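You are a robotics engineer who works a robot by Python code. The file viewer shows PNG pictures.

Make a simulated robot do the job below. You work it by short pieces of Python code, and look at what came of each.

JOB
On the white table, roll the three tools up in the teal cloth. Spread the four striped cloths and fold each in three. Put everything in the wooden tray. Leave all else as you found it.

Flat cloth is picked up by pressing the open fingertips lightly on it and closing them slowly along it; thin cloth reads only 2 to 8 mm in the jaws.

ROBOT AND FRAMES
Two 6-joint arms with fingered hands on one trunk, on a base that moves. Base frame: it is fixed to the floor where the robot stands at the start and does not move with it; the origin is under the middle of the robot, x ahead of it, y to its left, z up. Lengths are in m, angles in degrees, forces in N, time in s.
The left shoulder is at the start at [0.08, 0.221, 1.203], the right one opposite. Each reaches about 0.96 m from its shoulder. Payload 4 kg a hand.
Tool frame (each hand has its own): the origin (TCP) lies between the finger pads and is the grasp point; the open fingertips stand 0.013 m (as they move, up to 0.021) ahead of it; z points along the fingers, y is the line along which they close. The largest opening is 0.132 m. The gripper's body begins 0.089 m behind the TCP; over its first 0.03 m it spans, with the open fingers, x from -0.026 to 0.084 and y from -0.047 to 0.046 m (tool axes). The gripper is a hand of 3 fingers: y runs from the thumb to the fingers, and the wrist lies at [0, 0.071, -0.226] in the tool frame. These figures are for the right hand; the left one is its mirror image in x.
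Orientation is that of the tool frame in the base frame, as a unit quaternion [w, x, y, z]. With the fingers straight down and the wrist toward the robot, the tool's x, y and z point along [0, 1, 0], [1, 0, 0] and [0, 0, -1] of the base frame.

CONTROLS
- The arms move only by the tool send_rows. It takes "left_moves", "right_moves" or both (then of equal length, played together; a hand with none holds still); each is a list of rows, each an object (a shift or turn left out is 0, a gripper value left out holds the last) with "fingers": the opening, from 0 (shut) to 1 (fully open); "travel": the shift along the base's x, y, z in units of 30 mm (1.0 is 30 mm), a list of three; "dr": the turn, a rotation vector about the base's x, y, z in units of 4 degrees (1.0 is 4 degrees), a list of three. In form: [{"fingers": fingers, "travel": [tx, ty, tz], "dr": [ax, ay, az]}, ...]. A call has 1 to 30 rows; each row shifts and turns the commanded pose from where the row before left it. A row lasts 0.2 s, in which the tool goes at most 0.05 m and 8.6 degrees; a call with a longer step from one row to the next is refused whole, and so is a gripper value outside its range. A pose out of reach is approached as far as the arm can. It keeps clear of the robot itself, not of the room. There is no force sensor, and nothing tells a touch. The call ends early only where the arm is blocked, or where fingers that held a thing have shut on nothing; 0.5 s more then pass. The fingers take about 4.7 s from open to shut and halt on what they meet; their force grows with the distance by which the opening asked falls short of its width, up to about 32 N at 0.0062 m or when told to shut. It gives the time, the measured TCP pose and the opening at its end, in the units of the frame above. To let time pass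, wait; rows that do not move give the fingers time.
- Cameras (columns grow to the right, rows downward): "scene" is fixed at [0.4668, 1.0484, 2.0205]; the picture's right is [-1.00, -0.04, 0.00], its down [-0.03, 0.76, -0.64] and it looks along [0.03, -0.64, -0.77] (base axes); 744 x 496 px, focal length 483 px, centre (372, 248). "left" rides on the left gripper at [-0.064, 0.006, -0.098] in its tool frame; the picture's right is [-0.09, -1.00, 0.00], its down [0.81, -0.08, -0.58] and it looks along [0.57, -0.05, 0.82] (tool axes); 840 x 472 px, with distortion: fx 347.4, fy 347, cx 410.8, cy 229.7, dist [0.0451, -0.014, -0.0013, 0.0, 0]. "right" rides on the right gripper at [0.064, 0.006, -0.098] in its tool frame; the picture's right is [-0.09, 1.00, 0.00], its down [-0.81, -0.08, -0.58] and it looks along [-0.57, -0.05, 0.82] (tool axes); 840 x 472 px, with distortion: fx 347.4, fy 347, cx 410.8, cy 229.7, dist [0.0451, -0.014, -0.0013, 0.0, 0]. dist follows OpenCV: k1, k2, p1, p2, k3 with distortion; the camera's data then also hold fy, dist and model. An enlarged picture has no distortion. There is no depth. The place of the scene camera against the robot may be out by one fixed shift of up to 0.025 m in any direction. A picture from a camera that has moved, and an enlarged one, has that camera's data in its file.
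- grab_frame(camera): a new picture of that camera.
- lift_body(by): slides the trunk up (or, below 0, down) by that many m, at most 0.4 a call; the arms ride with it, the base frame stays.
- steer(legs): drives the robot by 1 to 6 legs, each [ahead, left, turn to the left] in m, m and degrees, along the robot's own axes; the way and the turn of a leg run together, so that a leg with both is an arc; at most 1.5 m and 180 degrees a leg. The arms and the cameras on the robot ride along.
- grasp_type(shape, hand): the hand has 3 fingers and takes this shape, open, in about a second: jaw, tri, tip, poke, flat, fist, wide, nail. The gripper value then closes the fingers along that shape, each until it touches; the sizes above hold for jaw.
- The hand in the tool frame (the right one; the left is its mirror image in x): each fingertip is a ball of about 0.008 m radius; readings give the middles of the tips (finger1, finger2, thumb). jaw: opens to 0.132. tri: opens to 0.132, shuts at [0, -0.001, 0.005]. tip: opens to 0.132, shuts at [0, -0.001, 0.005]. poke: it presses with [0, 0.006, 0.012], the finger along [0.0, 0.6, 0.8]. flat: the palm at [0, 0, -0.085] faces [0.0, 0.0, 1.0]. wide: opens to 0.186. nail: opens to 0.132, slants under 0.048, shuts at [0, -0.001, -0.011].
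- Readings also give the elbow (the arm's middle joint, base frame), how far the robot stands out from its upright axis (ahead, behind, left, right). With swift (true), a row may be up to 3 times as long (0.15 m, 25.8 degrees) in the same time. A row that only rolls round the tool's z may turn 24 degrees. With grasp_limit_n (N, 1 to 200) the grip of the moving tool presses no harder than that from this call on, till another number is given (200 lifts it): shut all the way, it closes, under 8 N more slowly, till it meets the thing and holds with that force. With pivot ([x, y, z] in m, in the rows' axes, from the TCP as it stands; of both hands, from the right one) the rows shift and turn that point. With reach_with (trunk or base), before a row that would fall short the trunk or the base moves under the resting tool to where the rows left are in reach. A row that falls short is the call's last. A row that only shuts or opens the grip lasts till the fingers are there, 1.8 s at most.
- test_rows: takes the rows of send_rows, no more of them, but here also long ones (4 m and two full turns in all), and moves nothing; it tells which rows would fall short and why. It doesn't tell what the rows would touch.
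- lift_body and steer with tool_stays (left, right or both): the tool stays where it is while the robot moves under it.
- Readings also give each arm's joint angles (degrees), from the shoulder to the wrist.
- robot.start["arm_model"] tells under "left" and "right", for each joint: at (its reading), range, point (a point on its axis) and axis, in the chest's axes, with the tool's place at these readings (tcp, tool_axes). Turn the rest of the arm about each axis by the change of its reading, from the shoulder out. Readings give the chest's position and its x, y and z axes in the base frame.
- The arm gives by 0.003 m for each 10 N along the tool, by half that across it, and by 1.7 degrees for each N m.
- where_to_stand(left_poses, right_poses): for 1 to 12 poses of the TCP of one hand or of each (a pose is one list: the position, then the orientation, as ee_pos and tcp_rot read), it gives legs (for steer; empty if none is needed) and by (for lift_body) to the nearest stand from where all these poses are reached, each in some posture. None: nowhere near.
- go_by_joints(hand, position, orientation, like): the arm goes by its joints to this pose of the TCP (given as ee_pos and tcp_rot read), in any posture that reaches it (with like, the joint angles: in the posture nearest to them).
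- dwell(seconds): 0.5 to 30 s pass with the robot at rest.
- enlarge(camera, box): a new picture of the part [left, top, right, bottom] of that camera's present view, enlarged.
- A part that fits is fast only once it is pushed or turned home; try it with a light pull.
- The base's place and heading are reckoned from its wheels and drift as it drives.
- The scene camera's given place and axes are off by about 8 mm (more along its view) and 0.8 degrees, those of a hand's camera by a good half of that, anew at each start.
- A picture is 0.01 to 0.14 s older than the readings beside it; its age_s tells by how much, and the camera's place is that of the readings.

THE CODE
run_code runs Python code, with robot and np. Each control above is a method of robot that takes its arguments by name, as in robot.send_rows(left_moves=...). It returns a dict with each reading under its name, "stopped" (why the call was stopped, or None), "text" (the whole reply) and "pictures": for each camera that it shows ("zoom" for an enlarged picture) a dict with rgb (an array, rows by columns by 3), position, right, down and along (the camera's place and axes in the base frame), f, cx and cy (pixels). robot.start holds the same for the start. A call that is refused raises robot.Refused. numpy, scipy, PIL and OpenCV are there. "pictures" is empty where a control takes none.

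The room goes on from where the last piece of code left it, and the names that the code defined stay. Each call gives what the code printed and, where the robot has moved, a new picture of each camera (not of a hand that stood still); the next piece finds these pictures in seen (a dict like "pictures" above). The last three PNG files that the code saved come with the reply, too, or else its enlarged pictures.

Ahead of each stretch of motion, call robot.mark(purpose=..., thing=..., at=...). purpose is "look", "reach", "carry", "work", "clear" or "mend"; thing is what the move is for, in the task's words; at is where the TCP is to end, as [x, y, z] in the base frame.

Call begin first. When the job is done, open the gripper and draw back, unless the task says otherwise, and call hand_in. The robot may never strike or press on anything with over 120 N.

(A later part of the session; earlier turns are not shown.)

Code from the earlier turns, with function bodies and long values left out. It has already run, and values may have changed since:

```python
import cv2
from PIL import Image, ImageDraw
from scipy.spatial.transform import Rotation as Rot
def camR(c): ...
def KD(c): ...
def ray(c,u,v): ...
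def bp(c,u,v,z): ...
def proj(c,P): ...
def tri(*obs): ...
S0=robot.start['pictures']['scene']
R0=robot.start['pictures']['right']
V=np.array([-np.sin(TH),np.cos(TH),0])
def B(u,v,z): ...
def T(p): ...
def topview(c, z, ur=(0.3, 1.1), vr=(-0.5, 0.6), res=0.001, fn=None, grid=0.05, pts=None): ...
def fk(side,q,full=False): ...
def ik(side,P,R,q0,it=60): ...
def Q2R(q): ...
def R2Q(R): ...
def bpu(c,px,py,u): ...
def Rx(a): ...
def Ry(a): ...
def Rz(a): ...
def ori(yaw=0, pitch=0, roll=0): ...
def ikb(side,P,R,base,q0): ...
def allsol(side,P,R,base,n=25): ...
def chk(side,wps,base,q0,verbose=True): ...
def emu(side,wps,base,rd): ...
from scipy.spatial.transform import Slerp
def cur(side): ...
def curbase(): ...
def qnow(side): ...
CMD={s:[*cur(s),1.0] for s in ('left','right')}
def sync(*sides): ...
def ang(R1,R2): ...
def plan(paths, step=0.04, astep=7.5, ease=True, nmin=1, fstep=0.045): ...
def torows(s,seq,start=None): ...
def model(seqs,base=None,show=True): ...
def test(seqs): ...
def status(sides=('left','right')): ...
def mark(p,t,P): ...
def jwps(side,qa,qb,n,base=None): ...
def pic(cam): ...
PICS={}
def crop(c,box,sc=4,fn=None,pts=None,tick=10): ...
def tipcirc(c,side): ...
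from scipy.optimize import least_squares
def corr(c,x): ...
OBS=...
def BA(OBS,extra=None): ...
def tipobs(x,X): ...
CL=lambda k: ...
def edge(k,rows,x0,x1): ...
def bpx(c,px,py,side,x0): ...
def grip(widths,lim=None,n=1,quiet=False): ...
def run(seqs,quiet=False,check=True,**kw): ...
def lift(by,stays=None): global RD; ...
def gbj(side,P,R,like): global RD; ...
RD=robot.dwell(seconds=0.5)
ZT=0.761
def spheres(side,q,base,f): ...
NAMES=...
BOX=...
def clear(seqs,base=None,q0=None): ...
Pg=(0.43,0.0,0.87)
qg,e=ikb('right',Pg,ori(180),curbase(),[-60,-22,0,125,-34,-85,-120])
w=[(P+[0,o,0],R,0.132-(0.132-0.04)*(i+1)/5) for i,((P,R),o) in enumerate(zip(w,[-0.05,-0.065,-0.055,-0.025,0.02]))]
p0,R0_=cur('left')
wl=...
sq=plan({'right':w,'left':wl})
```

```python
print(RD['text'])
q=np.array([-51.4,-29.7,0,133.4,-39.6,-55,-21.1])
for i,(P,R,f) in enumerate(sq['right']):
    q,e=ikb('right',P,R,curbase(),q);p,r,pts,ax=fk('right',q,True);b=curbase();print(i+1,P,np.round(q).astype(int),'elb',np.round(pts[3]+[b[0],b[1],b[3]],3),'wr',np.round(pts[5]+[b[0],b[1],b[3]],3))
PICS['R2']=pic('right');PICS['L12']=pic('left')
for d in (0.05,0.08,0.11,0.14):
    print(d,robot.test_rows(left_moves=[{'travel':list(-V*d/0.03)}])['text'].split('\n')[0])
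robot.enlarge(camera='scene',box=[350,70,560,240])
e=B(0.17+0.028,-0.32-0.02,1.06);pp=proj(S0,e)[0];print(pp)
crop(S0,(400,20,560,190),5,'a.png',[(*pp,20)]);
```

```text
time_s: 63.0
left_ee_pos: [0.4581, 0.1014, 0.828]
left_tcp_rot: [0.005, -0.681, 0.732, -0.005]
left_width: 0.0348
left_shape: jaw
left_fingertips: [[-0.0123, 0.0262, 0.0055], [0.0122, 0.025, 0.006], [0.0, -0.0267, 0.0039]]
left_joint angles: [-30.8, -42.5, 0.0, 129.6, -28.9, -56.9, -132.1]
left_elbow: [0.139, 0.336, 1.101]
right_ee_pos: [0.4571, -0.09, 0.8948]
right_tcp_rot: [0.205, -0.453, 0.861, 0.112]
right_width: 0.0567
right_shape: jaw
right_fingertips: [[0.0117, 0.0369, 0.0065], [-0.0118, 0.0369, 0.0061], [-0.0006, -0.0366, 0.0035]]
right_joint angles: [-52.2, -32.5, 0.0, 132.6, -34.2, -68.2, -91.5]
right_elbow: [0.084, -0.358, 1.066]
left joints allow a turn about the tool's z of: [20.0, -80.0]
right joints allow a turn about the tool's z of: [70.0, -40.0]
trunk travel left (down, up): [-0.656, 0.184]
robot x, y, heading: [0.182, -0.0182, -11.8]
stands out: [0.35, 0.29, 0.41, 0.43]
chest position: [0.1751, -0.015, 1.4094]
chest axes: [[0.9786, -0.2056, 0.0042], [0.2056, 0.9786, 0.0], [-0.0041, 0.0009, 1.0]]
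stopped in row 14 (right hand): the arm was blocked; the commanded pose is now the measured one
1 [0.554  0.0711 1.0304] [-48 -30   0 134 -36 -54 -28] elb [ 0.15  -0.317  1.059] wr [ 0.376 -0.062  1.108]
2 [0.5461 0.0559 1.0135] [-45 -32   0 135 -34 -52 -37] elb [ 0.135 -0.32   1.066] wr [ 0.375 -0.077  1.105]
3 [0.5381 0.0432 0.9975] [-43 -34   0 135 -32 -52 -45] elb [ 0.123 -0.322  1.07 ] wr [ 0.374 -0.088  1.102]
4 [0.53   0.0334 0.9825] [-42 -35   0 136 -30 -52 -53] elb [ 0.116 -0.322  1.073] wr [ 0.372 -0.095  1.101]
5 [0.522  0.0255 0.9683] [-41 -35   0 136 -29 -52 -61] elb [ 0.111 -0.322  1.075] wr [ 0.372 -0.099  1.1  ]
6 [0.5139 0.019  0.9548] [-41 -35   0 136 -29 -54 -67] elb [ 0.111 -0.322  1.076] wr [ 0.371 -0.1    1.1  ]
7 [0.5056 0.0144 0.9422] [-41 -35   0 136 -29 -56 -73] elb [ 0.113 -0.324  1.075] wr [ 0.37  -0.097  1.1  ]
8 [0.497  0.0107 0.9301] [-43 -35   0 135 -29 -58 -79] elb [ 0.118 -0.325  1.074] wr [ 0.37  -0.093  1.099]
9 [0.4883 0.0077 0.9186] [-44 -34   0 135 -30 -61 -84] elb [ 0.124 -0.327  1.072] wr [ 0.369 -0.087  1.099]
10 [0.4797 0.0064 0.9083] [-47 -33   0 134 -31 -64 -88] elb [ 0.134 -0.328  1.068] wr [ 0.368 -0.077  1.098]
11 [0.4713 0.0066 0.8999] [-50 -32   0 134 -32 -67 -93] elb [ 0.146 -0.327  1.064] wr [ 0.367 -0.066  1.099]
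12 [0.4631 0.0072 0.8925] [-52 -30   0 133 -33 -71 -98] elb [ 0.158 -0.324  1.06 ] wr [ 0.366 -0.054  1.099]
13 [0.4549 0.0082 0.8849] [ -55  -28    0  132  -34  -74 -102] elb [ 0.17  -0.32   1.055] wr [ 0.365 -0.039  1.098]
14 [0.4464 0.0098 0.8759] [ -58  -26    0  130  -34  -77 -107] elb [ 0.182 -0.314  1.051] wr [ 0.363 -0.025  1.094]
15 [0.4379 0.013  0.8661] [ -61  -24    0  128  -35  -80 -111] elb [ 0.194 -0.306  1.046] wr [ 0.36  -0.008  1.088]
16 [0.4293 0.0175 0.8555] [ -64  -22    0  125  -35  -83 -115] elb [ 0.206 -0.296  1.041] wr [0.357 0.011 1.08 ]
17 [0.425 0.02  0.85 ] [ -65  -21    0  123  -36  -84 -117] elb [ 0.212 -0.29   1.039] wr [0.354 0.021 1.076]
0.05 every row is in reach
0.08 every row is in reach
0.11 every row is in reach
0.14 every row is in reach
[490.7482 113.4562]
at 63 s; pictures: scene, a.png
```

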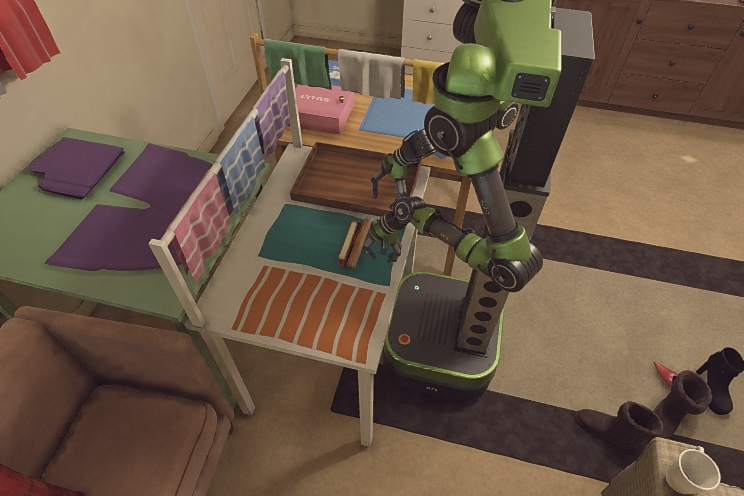

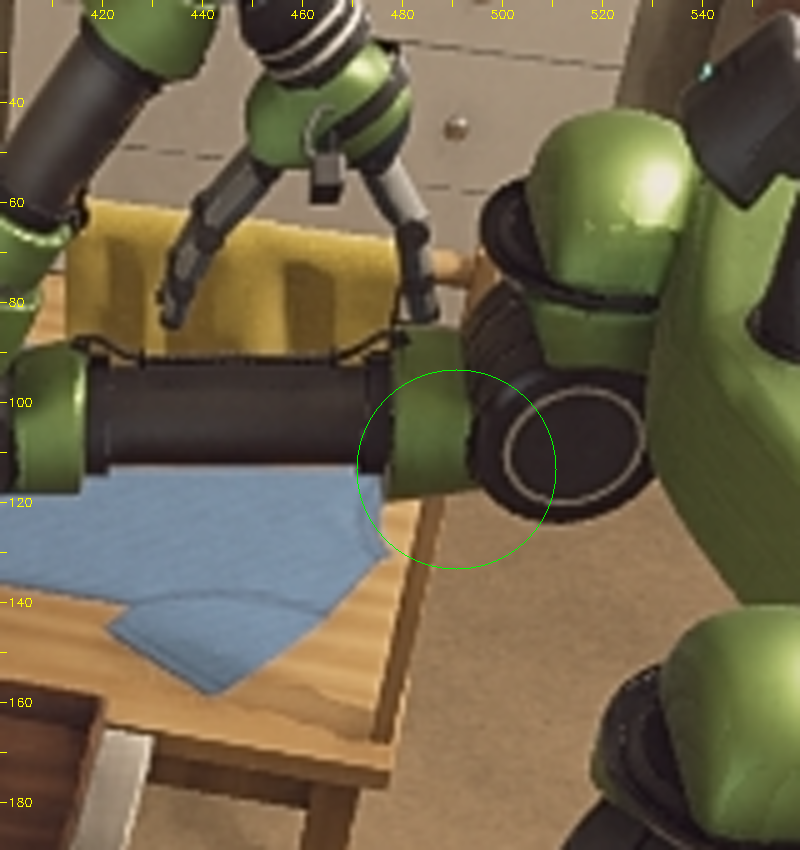

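```python
OFF=np.array([0.028,-0.02,0])
def sT(c,px,py,z): return T(bp(c,px,py,z))-OFF
def bpv(c,px,py,v):
    o,d=ray(c,px,py);return T(o+d*(v-o@V)/(d@V))
for z in (0.72,0.76,0.80): 
    p=sT(S0,476,168,z);print(z,'post foot',p,'top',bpv(S0,497,67,p[1]+OFF[1])-OFF,'rail left',bpv(S0,258,45,p[1]+OFF[1])-OFF)
print('post top by two views',tri((S0,497,68),(R0,256,376)),T(tri((S0,497,68),(R0,256,376))[0]))
print('yellow towel corner',T(tri((S0,413,60),(R0,566,393))[0]),tri((S0,413,60),(R0,566,393))[1])
print(T(bp(R0,256,376,1.1)),T(bp(R0,566,385,1.1)),T(bp(R0,325,215,0.76)))
robot.enlarge(camera='scene',box=[240,20,450,160]);
```

```text
0.72 post foot [ 0.1768 -0.4388  0.72  ] top [ 0.1787 -0.4388  1.1632] rail left [ 1.0513 -0.4388  1.132 ]
0.76 post foot [ 0.1782 -0.3902  0.76  ] top [ 0.18   -0.3902  1.1896] rail left [ 1.0257 -0.3902  1.1594]
0.8 post foot [ 0.1795 -0.3417  0.8   ] top [ 0.1813 -0.3417  1.216 ] rail left [ 1.0002 -0.3417  1.1867]
post top by two views (array([ 0.1417, -0.3569,  1.2322]), [0.0021, 0.0021]) [ 0.21   -0.3215  1.2322]
yellow towel corner [ 0.4962 -0.4677  1.142 ] [0.003, 0.003]
[ 0.1337 -0.5374  1.1   ] [ 0.5279 -0.5129  1.1   ] [ 0.1509 -0.5126  0.76  ]
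at 63 s; pictures: 085_zoom.png
```

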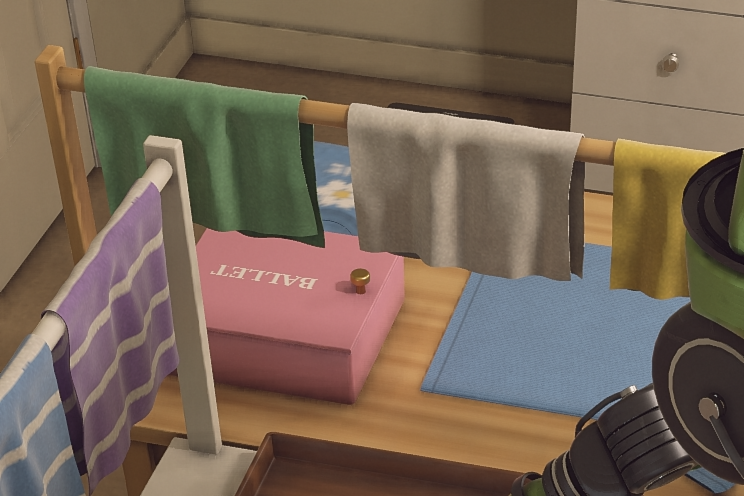

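```python
BOX['wpost']=((0.165,-0.41,0.76),(0.195,-0.368,1.2));BOX['wrail']=((0.18,-0.42,0.96),(1.03,-0.362,1.19))
Sn=pic('scene')
def shiftchk(a,b_,box):
    l,t,r,bt=box;g=lambda c:cv2.cvtColor(np.ascontiguousarray(c['rgb'][t:bt,l:r]),cv2.COLOR_RGB2GRAY).astype(np.float32)
    return np.round(cv2.phaseCorrelate(g(a),g(b_))[0],2)
print('wooden rail shift px',shiftchk(S0,Sn,(245,28,365,92)),'ballet box',shiftchk(S0,Sn,(298,85,362,140)),'table leg',shiftchk(S0,Sn,(430,240,462,290)))
mark('mend','room for the right elbow',cur('right')[0])
RD=robot.steer(legs=[[0,0.085,0]],tool_stays='both');print(RD['stopped'],RD['robot x, y, heading'],curbase());status();sync()
```

```text
wooden rail shift px [ 0.02 -0.02] ballet box [ 0.02 -0.02] table leg [-0.52  1.23]
None [0.1962, 0.0678, -11.6] (np.float64(0.18112260316463855), np.float64(0.10389577769507698), np.float64(-0.2942309081148714), np.float64(1.4092))
left at [0.4312 0.1903 0.8273] d(mm) [ 2.5 -0.4 -0.7] dang 0.2 w 0.0348 q [ -56  -33    0  126  -37  -76 -112] tips [[-0.0123, 0.0262, 0.0055], [0.0122, 0.025, 0.006], [0.0, -0.0267, 0.0039]]
right at [0.469  0.0021 0.8939] d(mm) [ 3.1 -0.8 -0.9] dang 0.3 w 0.0542 q [ -26  -43    0  137  -18  -51 -115] tips [[0.0118, 0.035, 0.0039], [-0.0125, 0.0346, 0.0051], [0.0, -0.0356, 0.0035]]
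at 66 s; pictures: scene
```

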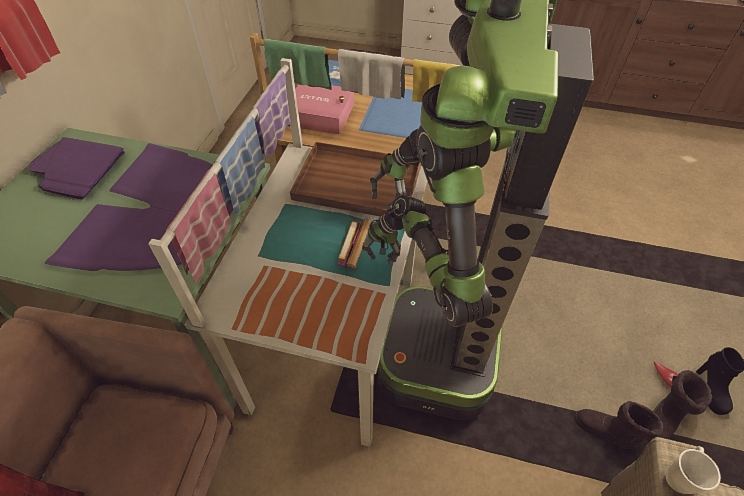

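```python
CMD['right'][2]=0.054/0.132;CMD['left'][2]=0.036/0.132
sq=plan({'right':[((0.44,0.015,0.86),ori(172),0.045),((0.412,0.028,0.805),ori(180),0.036)],'left':[((0.42,0.196,0.82),ori(183),0.036),((0.412,0.2,0.805),ori(180),0.036)]},step=0.025);clear(sq)
mark('reach','the near edge of the teal cloth',(0.412,0.028,0.805));run(sq)
PICS['R3']=pic('right');PICS['L13']=pic('left')
crop(PICS['R3'],(280,140,560,320),4,'a.png',tipcirc(PICS['R3'],'right'));
a=topview(PICS['R3'],0.762,ur=(0.3,0.7),vr=(-0.1,0.3),res=0.0006,pts=[cur('right')[0]]);b_=topview(CL('L13'),0.762,ur=(0.3,0.7),vr=(-0.1,0.3),res=0.0006,pts=[cur('left')[0]]);Image.fromarray(np.hstack([b_,a])).save('top.png')
```

```text
clear {'trayL': (0.047, 'r.f1@6'), 'trayN': (0.047, 'r.f1@6'), 'wpost': (0.039, 'r.elbow@7'), 'wrail': (0.034, 'r.elbow@7'), 'arms': (0.052, 'wrist-wrist@7')}
right 8 rows; model err 0.0000 margin 9 (j4) max dq 7 end [ -61  -33    0  123  -36  -71 -114]
left 8 rows; model err 0.0001 margin 20 (j4) max dq 2 end [ -56  -37    0  125  -35  -68 -116]
t 68.4 chest z 1.4092
right at [0.4125 0.0282 0.8042] d(mm) [ 0.5  0.2 -0.8] dang 0.3 w 0.0361 q [ -61  -33    0  122  -37  -71 -112] tips [[0.0114, 0.0268, 0.0049], [-0.0124, 0.0265, 0.0047], [0.0004, -0.027, 0.0041]]
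left at [0.4125 0.1993 0.8048] d(mm) [ 0.5 -0.7 -0.2] dang 0.2 w 0.0348 q [ -58  -36    0  124  -36  -68 -114] tips [[-0.0123, 0.0262, 0.0055], [0.0122, 0.025, 0.006], [0.0, -0.0267, 0.0039]]
at 68 s; pictures: scene, right, left, a.png, top.png
```

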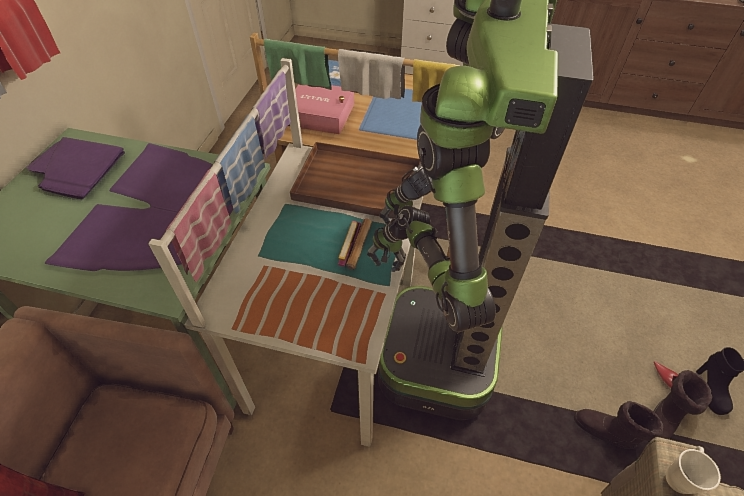

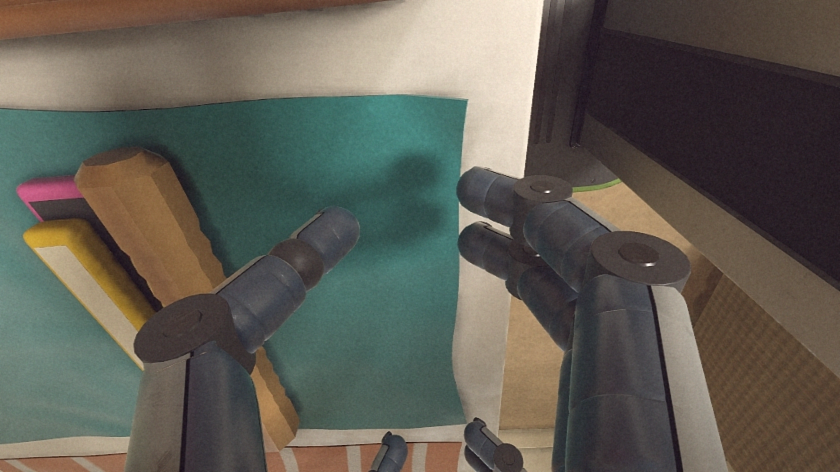

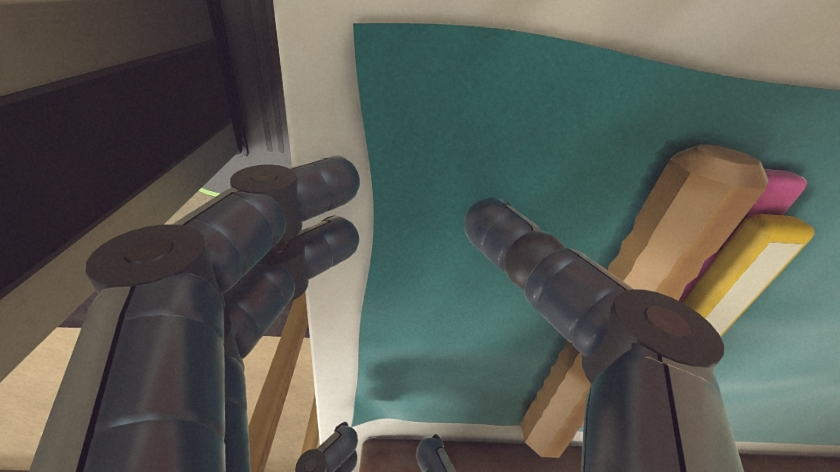

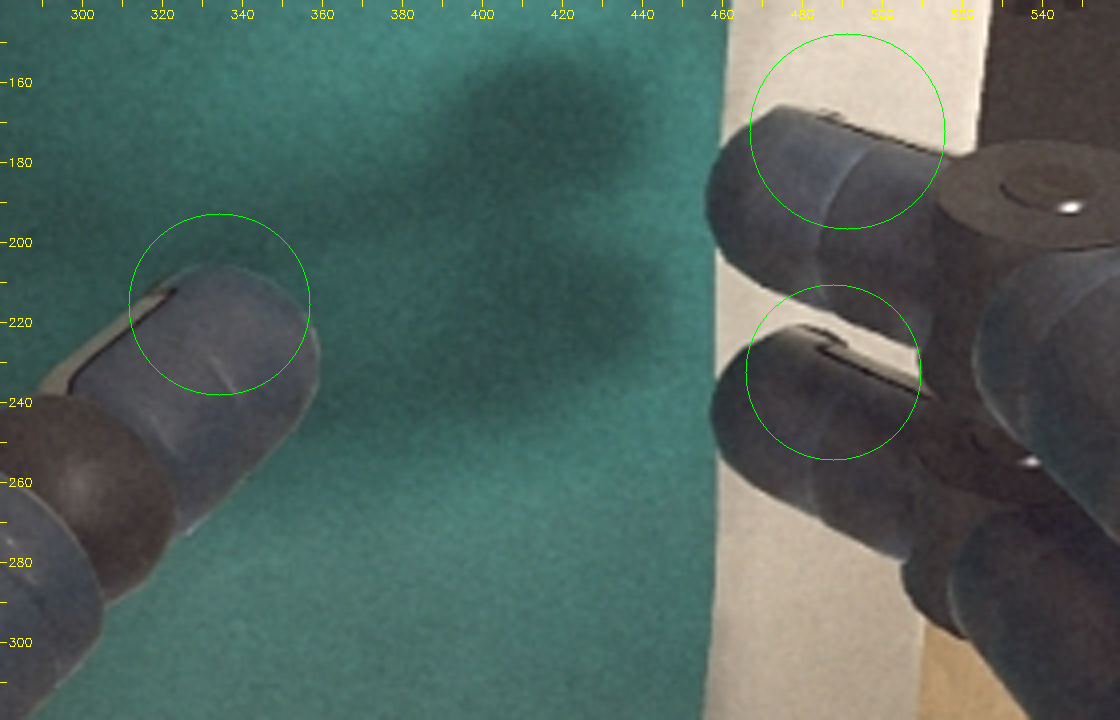

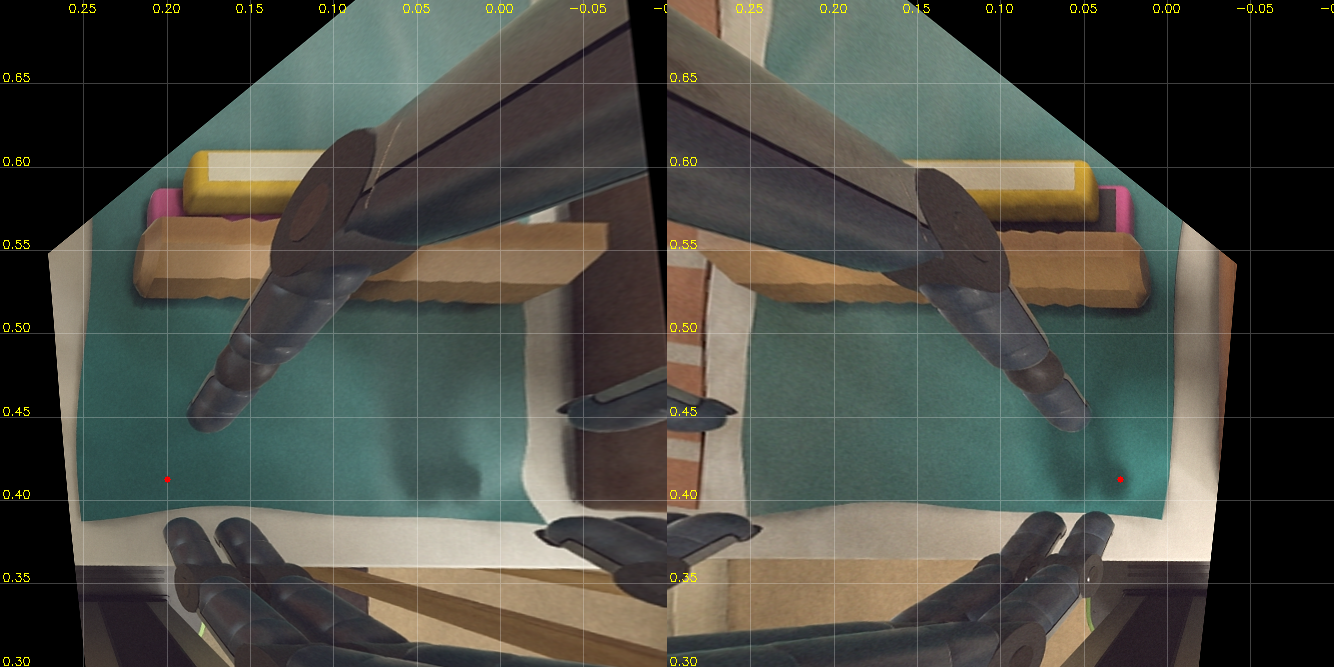

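```python
crop(PICS['R3'],(10,170,130,290),6,'a.png');crop(PICS['R2'],(250,80,430,250),5,'b.png');crop(PICS['L11'],(480,130,690,390),4,'c.png');
```

```text
at 68 s; pictures: a.png, b.png, c.png
```

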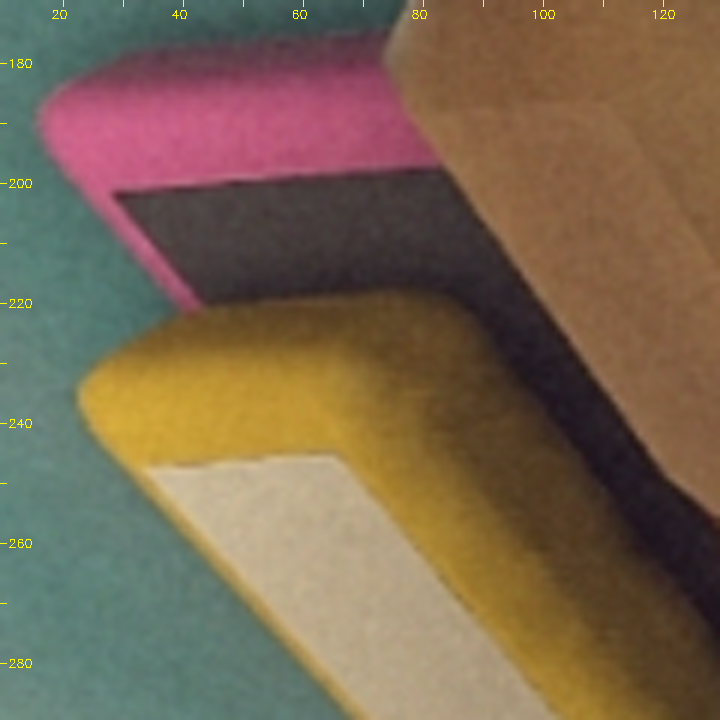

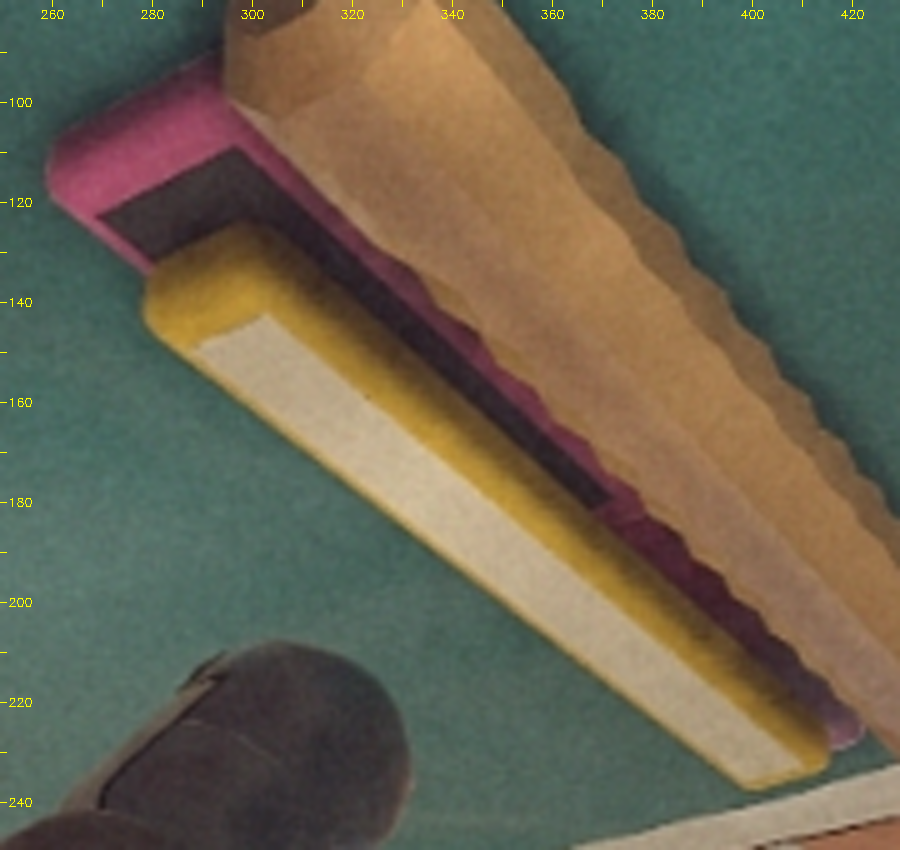

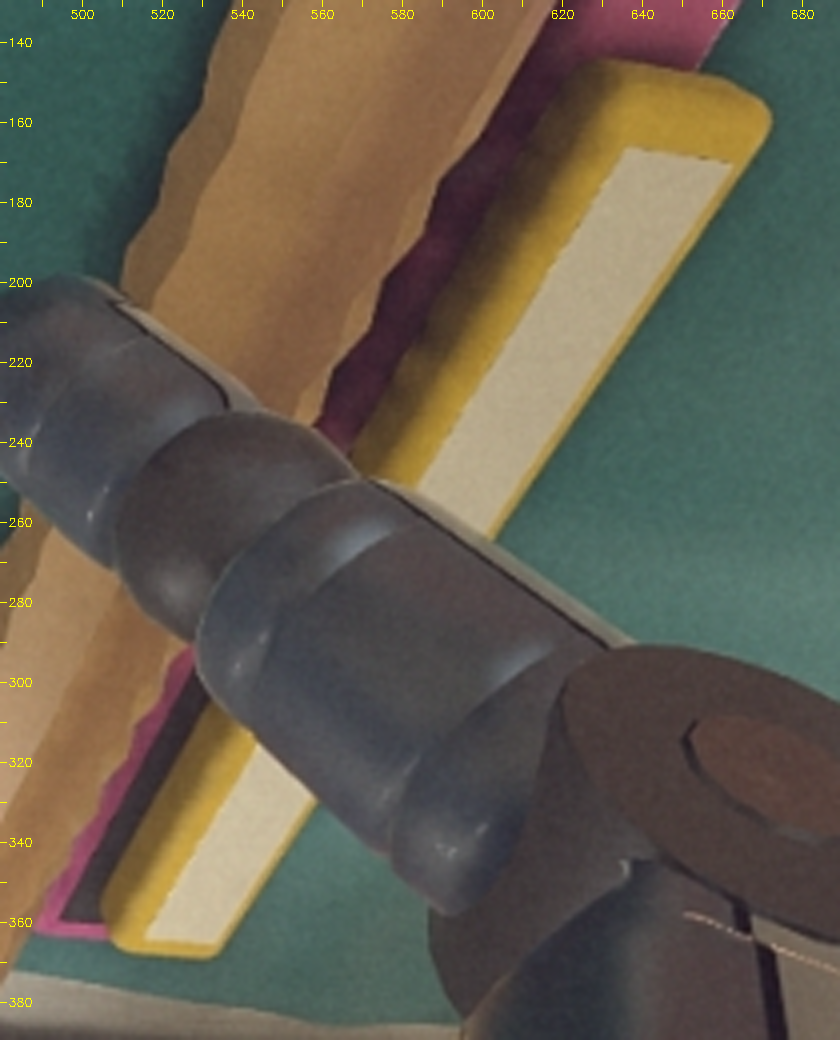

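```python
OBS2=dict(OBS)
OBS2.update({'y1':[('R3',33.5,247.3),('R2',289,149),('L11',533,365.5)],'y2':[('R3',65.5,245.3),('R2',303,142.3),('L11',515.5,364.5)],
 'y3':[('R2',398,235.5),('L11',662.3,170.3)],'y4':[('R2',409.5,232.8),('L11',635.8,166.3)],'p1':[('R2',296.3,109),('L11',493.8,359.5)],'p2':[('R3',28.3,201.5),('R2',268.5,122.6)],
 'yt1':[('L1',406.3,428.3),('L3',744,259.8)],'yt2':[('L1',416.8,428.6),('L3',774,259)]})
TIPOBS=[('L3','left',[(-0.012,0.033,0.005),(0.012,0.033,0.005),(0,-0.034,0.004)],[(313.5,177),(317.5,235),(508,222)]),('R3','right',[(0.012,0.0266,0.005),(-0.012,0.0266,0.005),(0,-0.027,0.004)],[(481,190),(480,243),(336,229)])]
MOUNT={}
for s,k in (('left','L13'),('right','R3')):
    c=PICS[k];R=Q2R(RD[s+'_tcp_rot']);MOUNT[s]=(R.T@(c['position']-np.array(RD[s+'_ee_pos'])),R.T@camR(c))
names=list(OBS2);X0=[tri(*[(PICS[k],u,v) for k,u,v in OBS2[n]])[0] for n in names]
def f(x):
    xs={'L':x[:6],'R':x[6:12]};r=[x[:3]/0.003,x[3:6]/0.3,x[6:9]/0.003,x[9:12]/0.3,x[12:14]/0.002];X=x[14:].reshape(-1,3)
    for i,n in enumerate(names):
        for k,u,v in OBS2[n]: r.append((proj(corr(PICS[k],xs[k[0]]),X[i]+(np.r_[x[12:14],0] if k=='R3' else 0))[0]-[u,v])/1.0)
    for k,s,tips,px in TIPOBS:
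        c=dict(PICS[k]);c['position']=MOUNT[s][0];c['right'],c['down'],c['along']=MOUNT[s][1].T
        r.append(((proj(corr(c,xs[k[0]]),tips)-px)/3).ravel())
    return np.concatenate(r)
s=least_squares(f,np.r_[np.zeros(14),np.ravel(X0)],x_scale='jac');print(s.x[:14],np.sqrt(np.mean(s.fun**2)))
for i,n in enumerate(names): print(n,T(s.x[14+3*i:17+3*i]))
XL=s.x[:6];XR=s.x[6:12]
CR=lambda k:corr(PICS[k] if isinstance(k,str) else k,XR)
def both(z=0.762,ur=(0.3,0.7),vr=(-0.1,0.3),res=0.0006,fn='top.png',grid=0.05):
    global PL,PR
    PL=CL(pic('left'));PR=CR(pic('right'))
    Image.fromarray(np.hstack([topview(PL,z,ur,vr,res,grid=grid,pts=[cur('left')[0]]),topview(PR,z,ur,vr,res,grid=grid,pts=[cur('right')[0]])])).save(fn)
both()
print('near-right corner',T(tri((PL,353,425),(PR,467,99))[0]),'near-left',T(bp(PL,354,24,0.762)))
```

```text
[-0.0002 -0.0019  0.0011  0.4593 -0.0946  0.3034  0.0013 -0.0043 -0.006   0.0787 -0.0234 -0.174  -0.0008 -0.0001] 0.46929888229121897
nr [ 0.5095 -0.1981  0.7815]
fr [ 0.5095 -0.286   0.7815]
fl [ 0.4848 -0.2867  0.7816]
nl [ 0.485  -0.1983  0.7817]
y1 [0.5703 0.0352 0.787 ]
y2 [0.5568 0.0352 0.787 ]
y3 [0.5719 0.1904 0.7854]
y4 [0.5579 0.1903 0.7859]
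p1 [0.5497 0.02   0.774 ]
p2 [0.576  0.0211 0.7721]
yt1 [ 0.6665 -0.2432  0.7798]
yt2 [ 0.6804 -0.2414  0.7798]
near-right corner [ 0.3879 -0.0054  0.7705] near-left [0.3878 0.2508 0.762 ]
at 68 s; pictures: top.png
```

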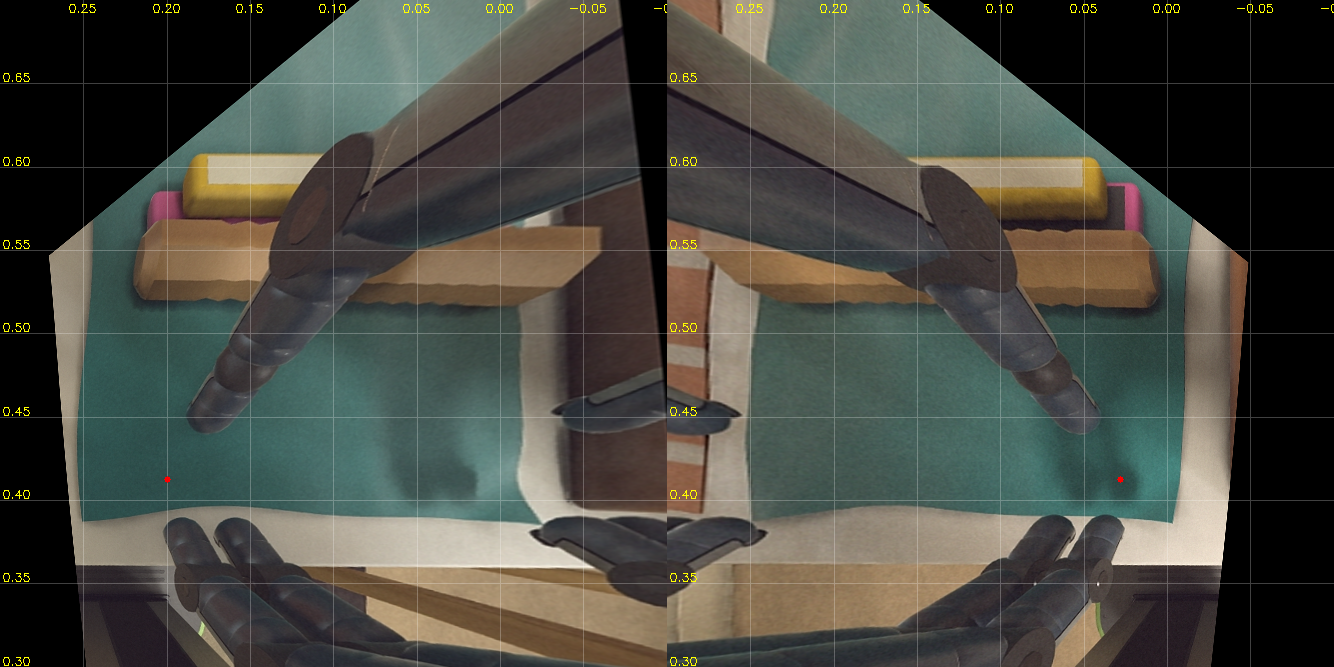

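```python
run(plan({'left':[((0.42,0.202,0.7745),None)],'right':[((0.416,0.028,0.775),None)]},step=0.01))
run(plan({'left':[((0.42,0.202,0.7715),None)],'right':[((0.416,0.028,0.772),None)]},step=0.002))
```

```text
left 5 rows; model err 0.0001 margin 23 (j4) max dq 2 end [ -54  -35    0  119  -36  -63 -115]
right 5 rows; model err 0.0001 margin 25 (j4) max dq 1 end [ -59  -32    0  118  -37  -67 -112]
t 69.7 chest z 1.4093
left at [0.4207 0.2015 0.7751] d(mm) [ 0.7 -0.5  0.6] dang 0.2 w 0.0348 q [ -54  -35    0  118  -36  -63 -114] tips [[-0.0123, 0.0262, 0.0055], [0.0121, 0.026, 0.0048], [0.0, -0.0267, 0.0039]]
right at [0.4163 0.0286 0.775 ] d(mm) [0.3 0.6 0. ] dang 0.4 w 0.0363 q [ -60  -32    0  116  -37  -67 -110] tips [[0.0114, 0.0268, 0.0049], [-0.0124, 0.0265, 0.0047], [0.0004, -0.027, 0.0041]]
left 2 rows; model err 0.0001 margin 28 (j4) max dq 1 end [ -54  -35    0  118  -36  -62 -115]
right 2 rows; model err 0.0001 margin 30 (j4) max dq 1 end [ -59  -32    0  117  -37  -67 -111]
t 70.5 chest z 1.4095
left at [0.4203 0.2014 0.7743] d(mm) [ 0.3 -0.6  2.8] dang 0.3 w 0.0356 q [ -54  -35    0  118  -36  -63 -114] tips [[-0.0123, 0.0262, 0.0055], [0.0121, 0.026, 0.0048], [0.0, -0.0267, 0.0039]]
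right at [0.4159 0.0286 0.7745] d(mm) [-0.1  0.6  2.5] dang 0.3 w 0.0369 q [ -60  -32    0  116  -37  -67 -111] tips [[0.0114, 0.0268, 0.0049], [-0.0124, 0.0265, 0.0047], [0.0004, -0.027, 0.0041]]
at 71 s; pictures: scene, right, left
```

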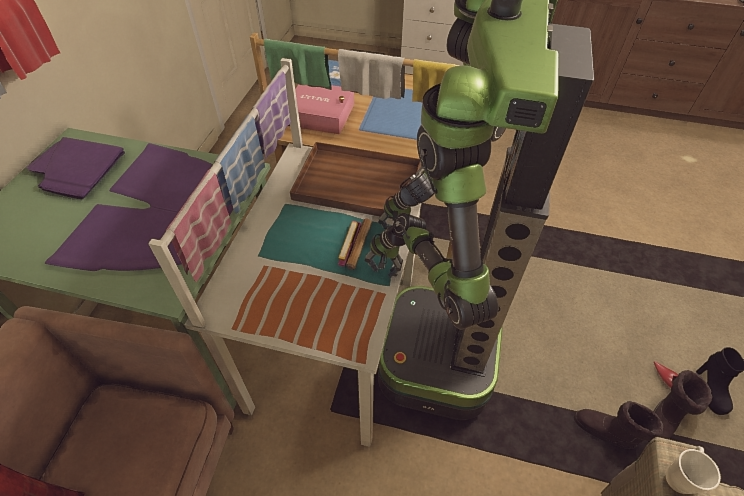

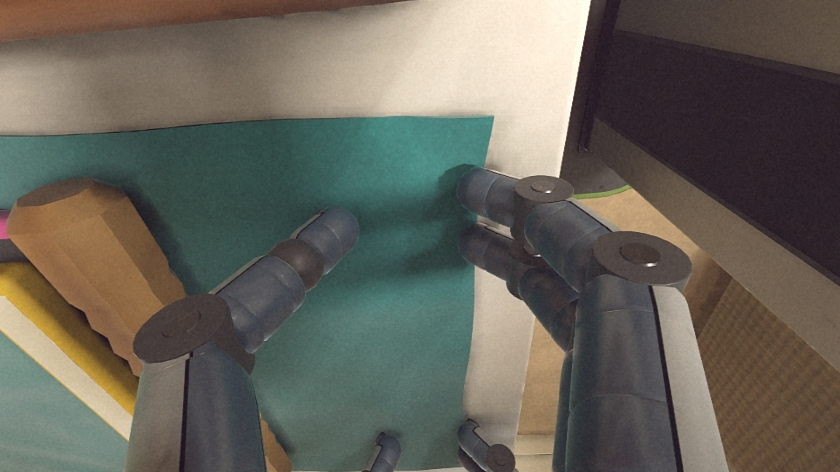

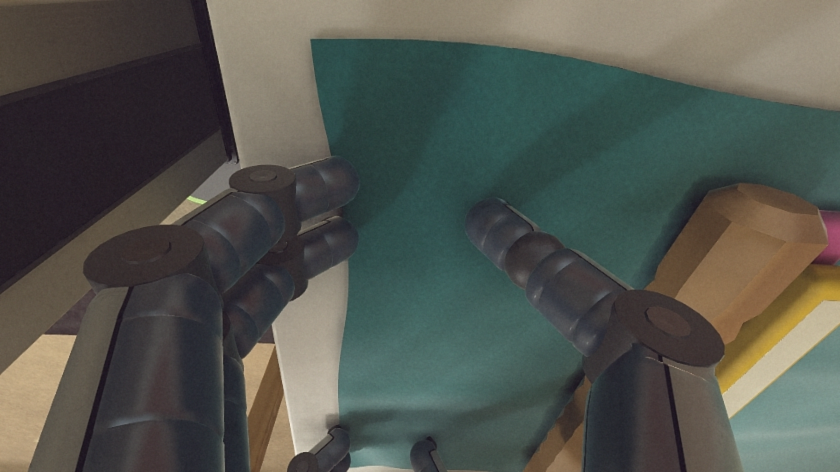

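```python
ZT=0.7605
mark('work','the teal cloth',(0.425,0.028,0.773))
sq=plan({'left':[((0.422,0.202,0.7727),ori(180,-1),0.03),((0.429,0.202,0.7727),ori(180,-1),0.0)],'right':[((0.418,0.028,0.773),ori(180,-1),0.03),((0.425,0.028,0.773),ori(180,-1),0.0)]},fstep=0.03,ease=False)
for s in sq: sq[s]+=[sq[s][-1]]*2
run(sq,grasp_limit_n=20)
```

```text
left 12 rows; model err 0.0001 margin 29 (j4) max dq 3 end [ -50  -34    0  118  -33  -61 -120]
right 12 rows; model err 0.0000 margin 30 (j4) max dq 2 end [ -56  -31    0  117  -35  -66 -116]
STOPPED stopped in row 4 (left hand): the held thing left the tool; the commanded pose is now the measured one
left at [0.4252 0.2009 0.7749] d(mm) [-3.8 -1.1  2.2] dang 0.1 w 0.0237 q [ -52  -34    0  118  -34  -62 -117] tips [[-0.0119, 0.0207, 0.0044], [0.0124, 0.0199, 0.005], [-0.0001, -0.021, 0.0041]]
right at [0.4204 0.0289 0.7736] d(mm) [-4.6  0.9  0.6] dang 0.2 w 0.0108 q [ -58  -32    0  116  -36  -66 -113] tips [[0.0116, 0.0112, 0.004], [-0.0114, 0.01, 0.004], [-0.0001, -0.0106, 0.0023]]
Traceback (most recent call last):
  File "code39", line 6, in <module>
    run(sq,grasp_limit_n=20)
    ~~~^^^^^^^^^^^^^^^^^^^^^
  File "code27", line 7, in run
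    return _run(seqs,quiet=quiet,**kw)
  File "code10", line 68, in run
    print('STOPPED',r['stopped']);status(seqs.keys());sync(*seqs.keys());raise RuntimeError('stopped')
                                                                         ^^^^^^^^^^^^^^^^^^^^^^^^^^^^^
RuntimeError: stopped
at 72 s; pictures: scene, right, left
```

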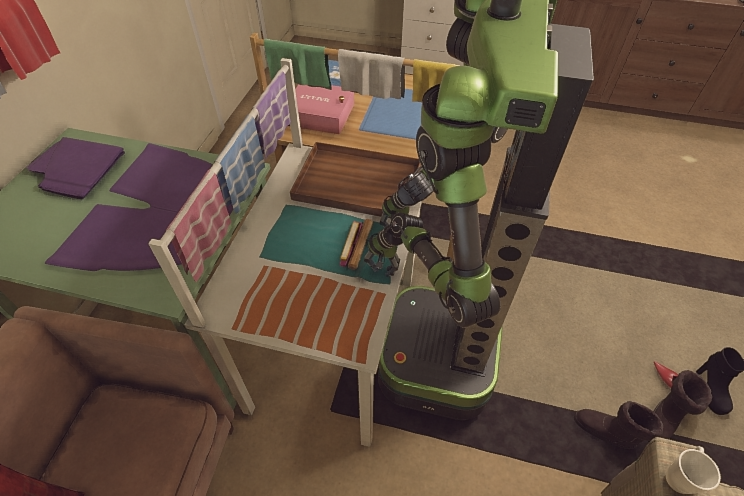

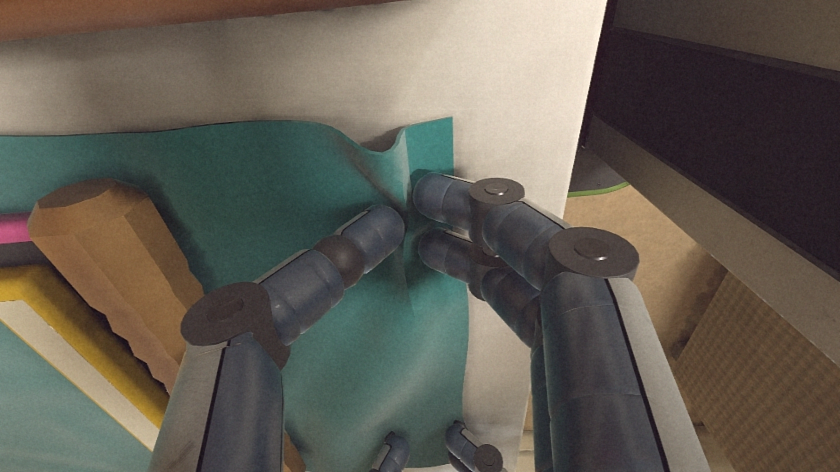

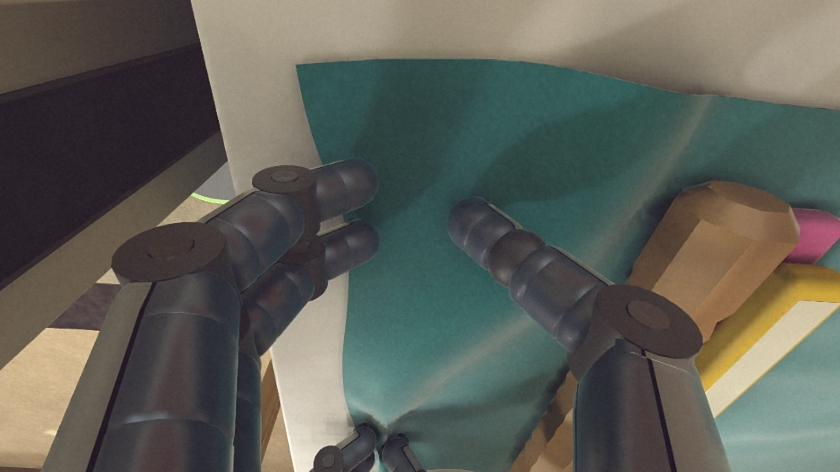

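```python
CMD['left'][2]=0.0237/0.132;CMD['right'][2]=0.011/0.132
run(plan({'left':[((0.428,0.202,0.7765),ori(180,-2),0.035)]},nmin=2),quiet=True)
run(plan({'left':[((0.428,0.202,0.7725),ori(180,-2),0.035)],'right':[((0.4204,0.0285,0.7728),ori(180,-1),0.011)]},nmin=2))
grip({'left':0,'right':0},20)
```

```text
left 2 rows; model err 0.0001 margin 28 (j4) max dq 1 end [ -49  -34    0  118  -32  -62 -121]
right 2 rows; model err 0.0001 margin 30 (j4) max dq 1 end [ -57  -31    0  117  -35  -66 -114]
STOPPED stopped in row 2 (left hand): the held thing left the tool; the commanded pose is now the measured one
left at [0.4278 0.2019 0.7755] d(mm) [-0.2 -0.1  3. ] dang 0.2 w 0.0345 q [ -50  -34    0  118  -32  -62 -120] tips [[-0.0125, 0.0264, 0.0045], [0.012, 0.0255, 0.0054], [0.0, -0.0263, 0.0037]]
right at [0.4207 0.0292 0.7751] d(mm) [0.3 0.7 2.3] dang 0.2 w 0.012 q [ -58  -32    0  116  -36  -66 -113] tips [[0.0117, 0.0138, 0.0051], [-0.0119, 0.0127, 0.0053], [-0.0001, -0.0151, 0.004]]
Traceback (most recent call last):
  File "code40", line 4, in <module>
    run(plan({'left':[((0.428,0.202,0.7725),ori(180,-2),0.035)],'right':[((0.4204,0.0285,0.7728),ori(180,-1),0.011)]},nmin=2))
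    ~~~^^^^^^^^^^^^^^^^^^^^^^^^^^^^^^^^^^^^^^^^^^^^^^^^^^^^^^^^^^^^^^^^^^^^^^^^^^^^^^^^^^^^^^^^^^^^^^^^^^^^^^^^^^^^^^^^^^^^^^^
  File "code27", line 7, in run
    return _run(seqs,quiet=quiet,**kw)
  File "code10", line 68, in run
    print('STOPPED',r['stopped']);status(seqs.keys());sync(*seqs.keys());raise RuntimeError('stopped')
                                                                         ^^^^^^^^^^^^^^^^^^^^^^^^^^^^^
RuntimeError: stopped
at 74 s; pictures: scene, left
```

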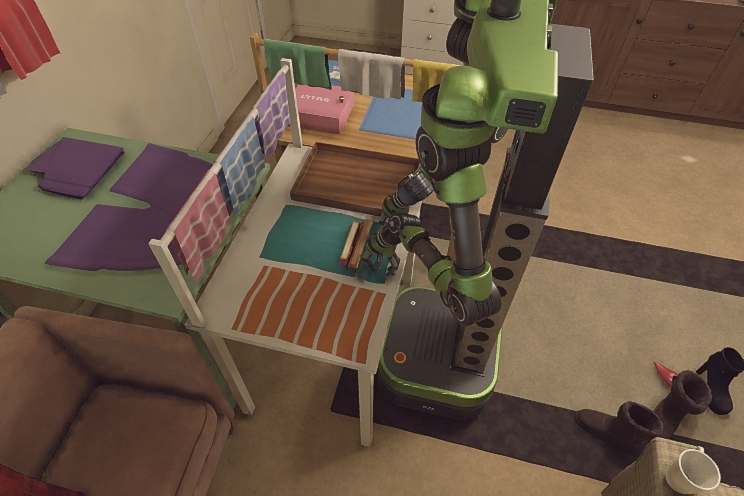

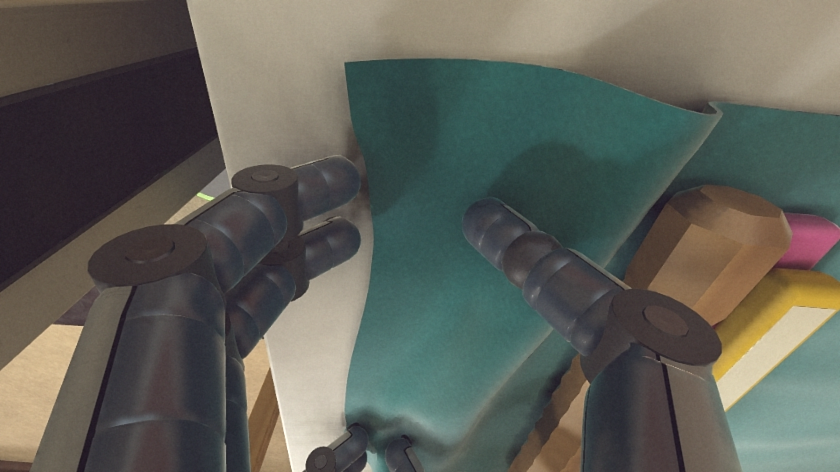

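```python
CMD['left'][2]=0.035/0.132
def safe(fn,*a,**k):
    try: fn(*a,**k);return True
    except RuntimeError: return False
sq={'left':[(np.array((0.429,0.202,0.773)),ori(180,-2),0.035/0.132)],'right':[(np.array((0.4207,0.029,0.7735)),ori(180,-1),0.011/0.132)]}
if safe(run,sq): safe(grip,{'left':0,'right':0},20)
```

```text
left 1 rows; model err 0.0001 margin 29 (j4) max dq 1 end [ -49  -34    0  118  -32  -62 -121]
right 1 rows; model err 0.0001 margin 30 (j4) max dq 1 end [ -57  -31    0  117  -35  -66 -114]
t 75.3 chest z 1.4094
left at [0.429  0.202  0.7749] d(mm) [ 0.  -0.   1.9] dang 0.2 w 0.035 q [ -50  -34    0  118  -33  -62 -120] tips [[-0.0125, 0.0264, 0.0045], [0.012, 0.0255, 0.0054], [0.0, -0.0263, 0.0037]]
right at [0.4206 0.0292 0.775 ] d(mm) [-0.1  0.2  1.5] dang 0.4 w 0.0117 q [ -58  -32    0  116  -36  -66 -113] tips [[0.0117, 0.0138, 0.0051], [-0.0119, 0.0127, 0.0053], [-0.0001, -0.0151, 0.004]]
left 1 rows; model err 0.0001 margin 29 (j4) max dq 2 end [ -49  -33    0  118  -32  -62 -122]
right 1 rows; model err 0.0001 margin 30 (j4) max dq 2 end [ -57  -31    0  117  -35  -66 -115]
t 77.6 chest z 1.4092
left at [0.4291 0.2019 0.7747] d(mm) [ 0.1 -0.1  1.7] dang 0.1 w 0.0 q [ -49  -33    0  118  -32  -62 -120] tips [[-0.0123, 0.0033, 0.0059], [0.0119, 0.0029, 0.0048], [0.0002, -0.0082, 0.0042]]
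right at [0.4209 0.0298 0.7749] d(mm) [0.2 0.8 1.4] dang 0.4 w 0.0 q [ -58  -32    0  116  -36  -66 -113] tips [[0.0123, 0.0061, 0.0038], [-0.0114, 0.0028, 0.0047], [0.0003, -0.0057, 0.004]]
at 78 s; pictures: scene, right, left
```

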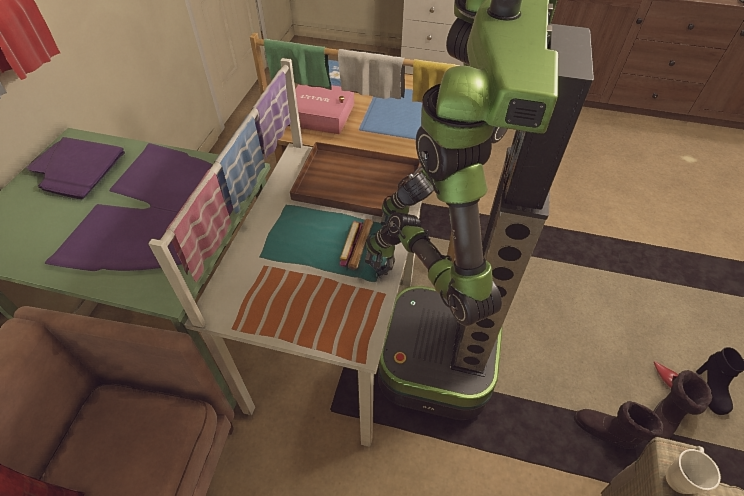

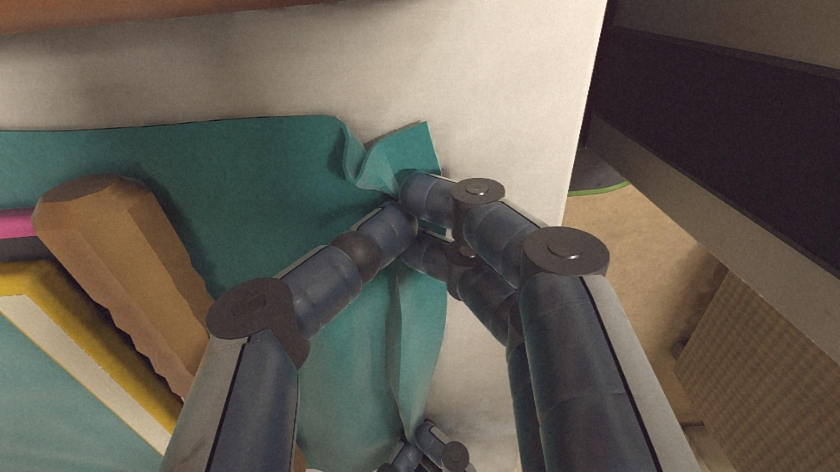

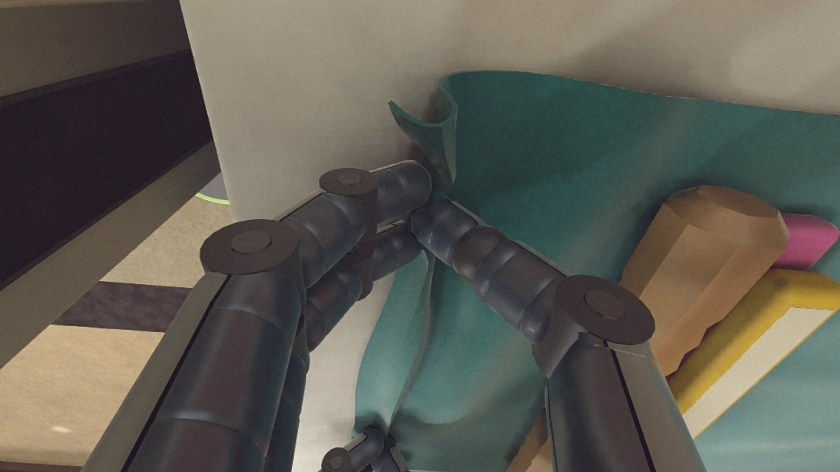

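```python
both(z=0.776)
def zt(R): return R[:,2]
arc=[((-0.098,0.03),-4),((-0.073,0.066),-10),((-0.0155,0.090),-20),((0.034,0.072),-30),((0.058,0.045),-35),((0.068,0.034),-35)]
uc=0.527
paths={s:[(np.array([uc+a,v,0.761+h])-0.005*zt(ori(180,p)),ori(180,p),0) for (a,h),p in arc] for s,v in (('left',0.201),('right',0.0295))}
sq=plan({s:w[:3] for s,w in paths.items()},step=0.016);clear(sq)
mark('work','the teal cloth',paths['right'][2][0]);run(sq)
```

```text
clear {'trayL': (0.049, 'r.f1@0'), 'arms': (0.051, 'wrist-wrist@1')}
left 10 rows; model err 0.0000 margin 16 (j7) max dq 6 end [ -25  -13    0  120   -8  -89 -156]
right 10 rows; model err 0.0000 margin 20 (j7) max dq 5 end [ -29  -11    0  118   -9  -89 -152]
t 80.2 chest z 1.4092
left at [0.5132 0.201  0.8545] d(mm) [ 0.  -0.  -1.2] dang 0.3 w 0.0 q [ -25  -14    0  119   -9  -87 -155] tips [[-0.0123, 0.0033, 0.0059], [0.0119, 0.0029, 0.0048], [0.0002, -0.0082, 0.0042]]
right at [0.5131 0.0291 0.8545] d(mm) [-0.1 -0.4 -1.2] dang 0.1 w 0.0 q [ -29  -12    0  118  -10  -88 -152] tips [[0.0125, 0.0048, 0.0056], [-0.0114, 0.0028, 0.0047], [-0.0005, -0.0048, 0.0034]]
at 80 s; pictures: scene, right, left, top.png
```

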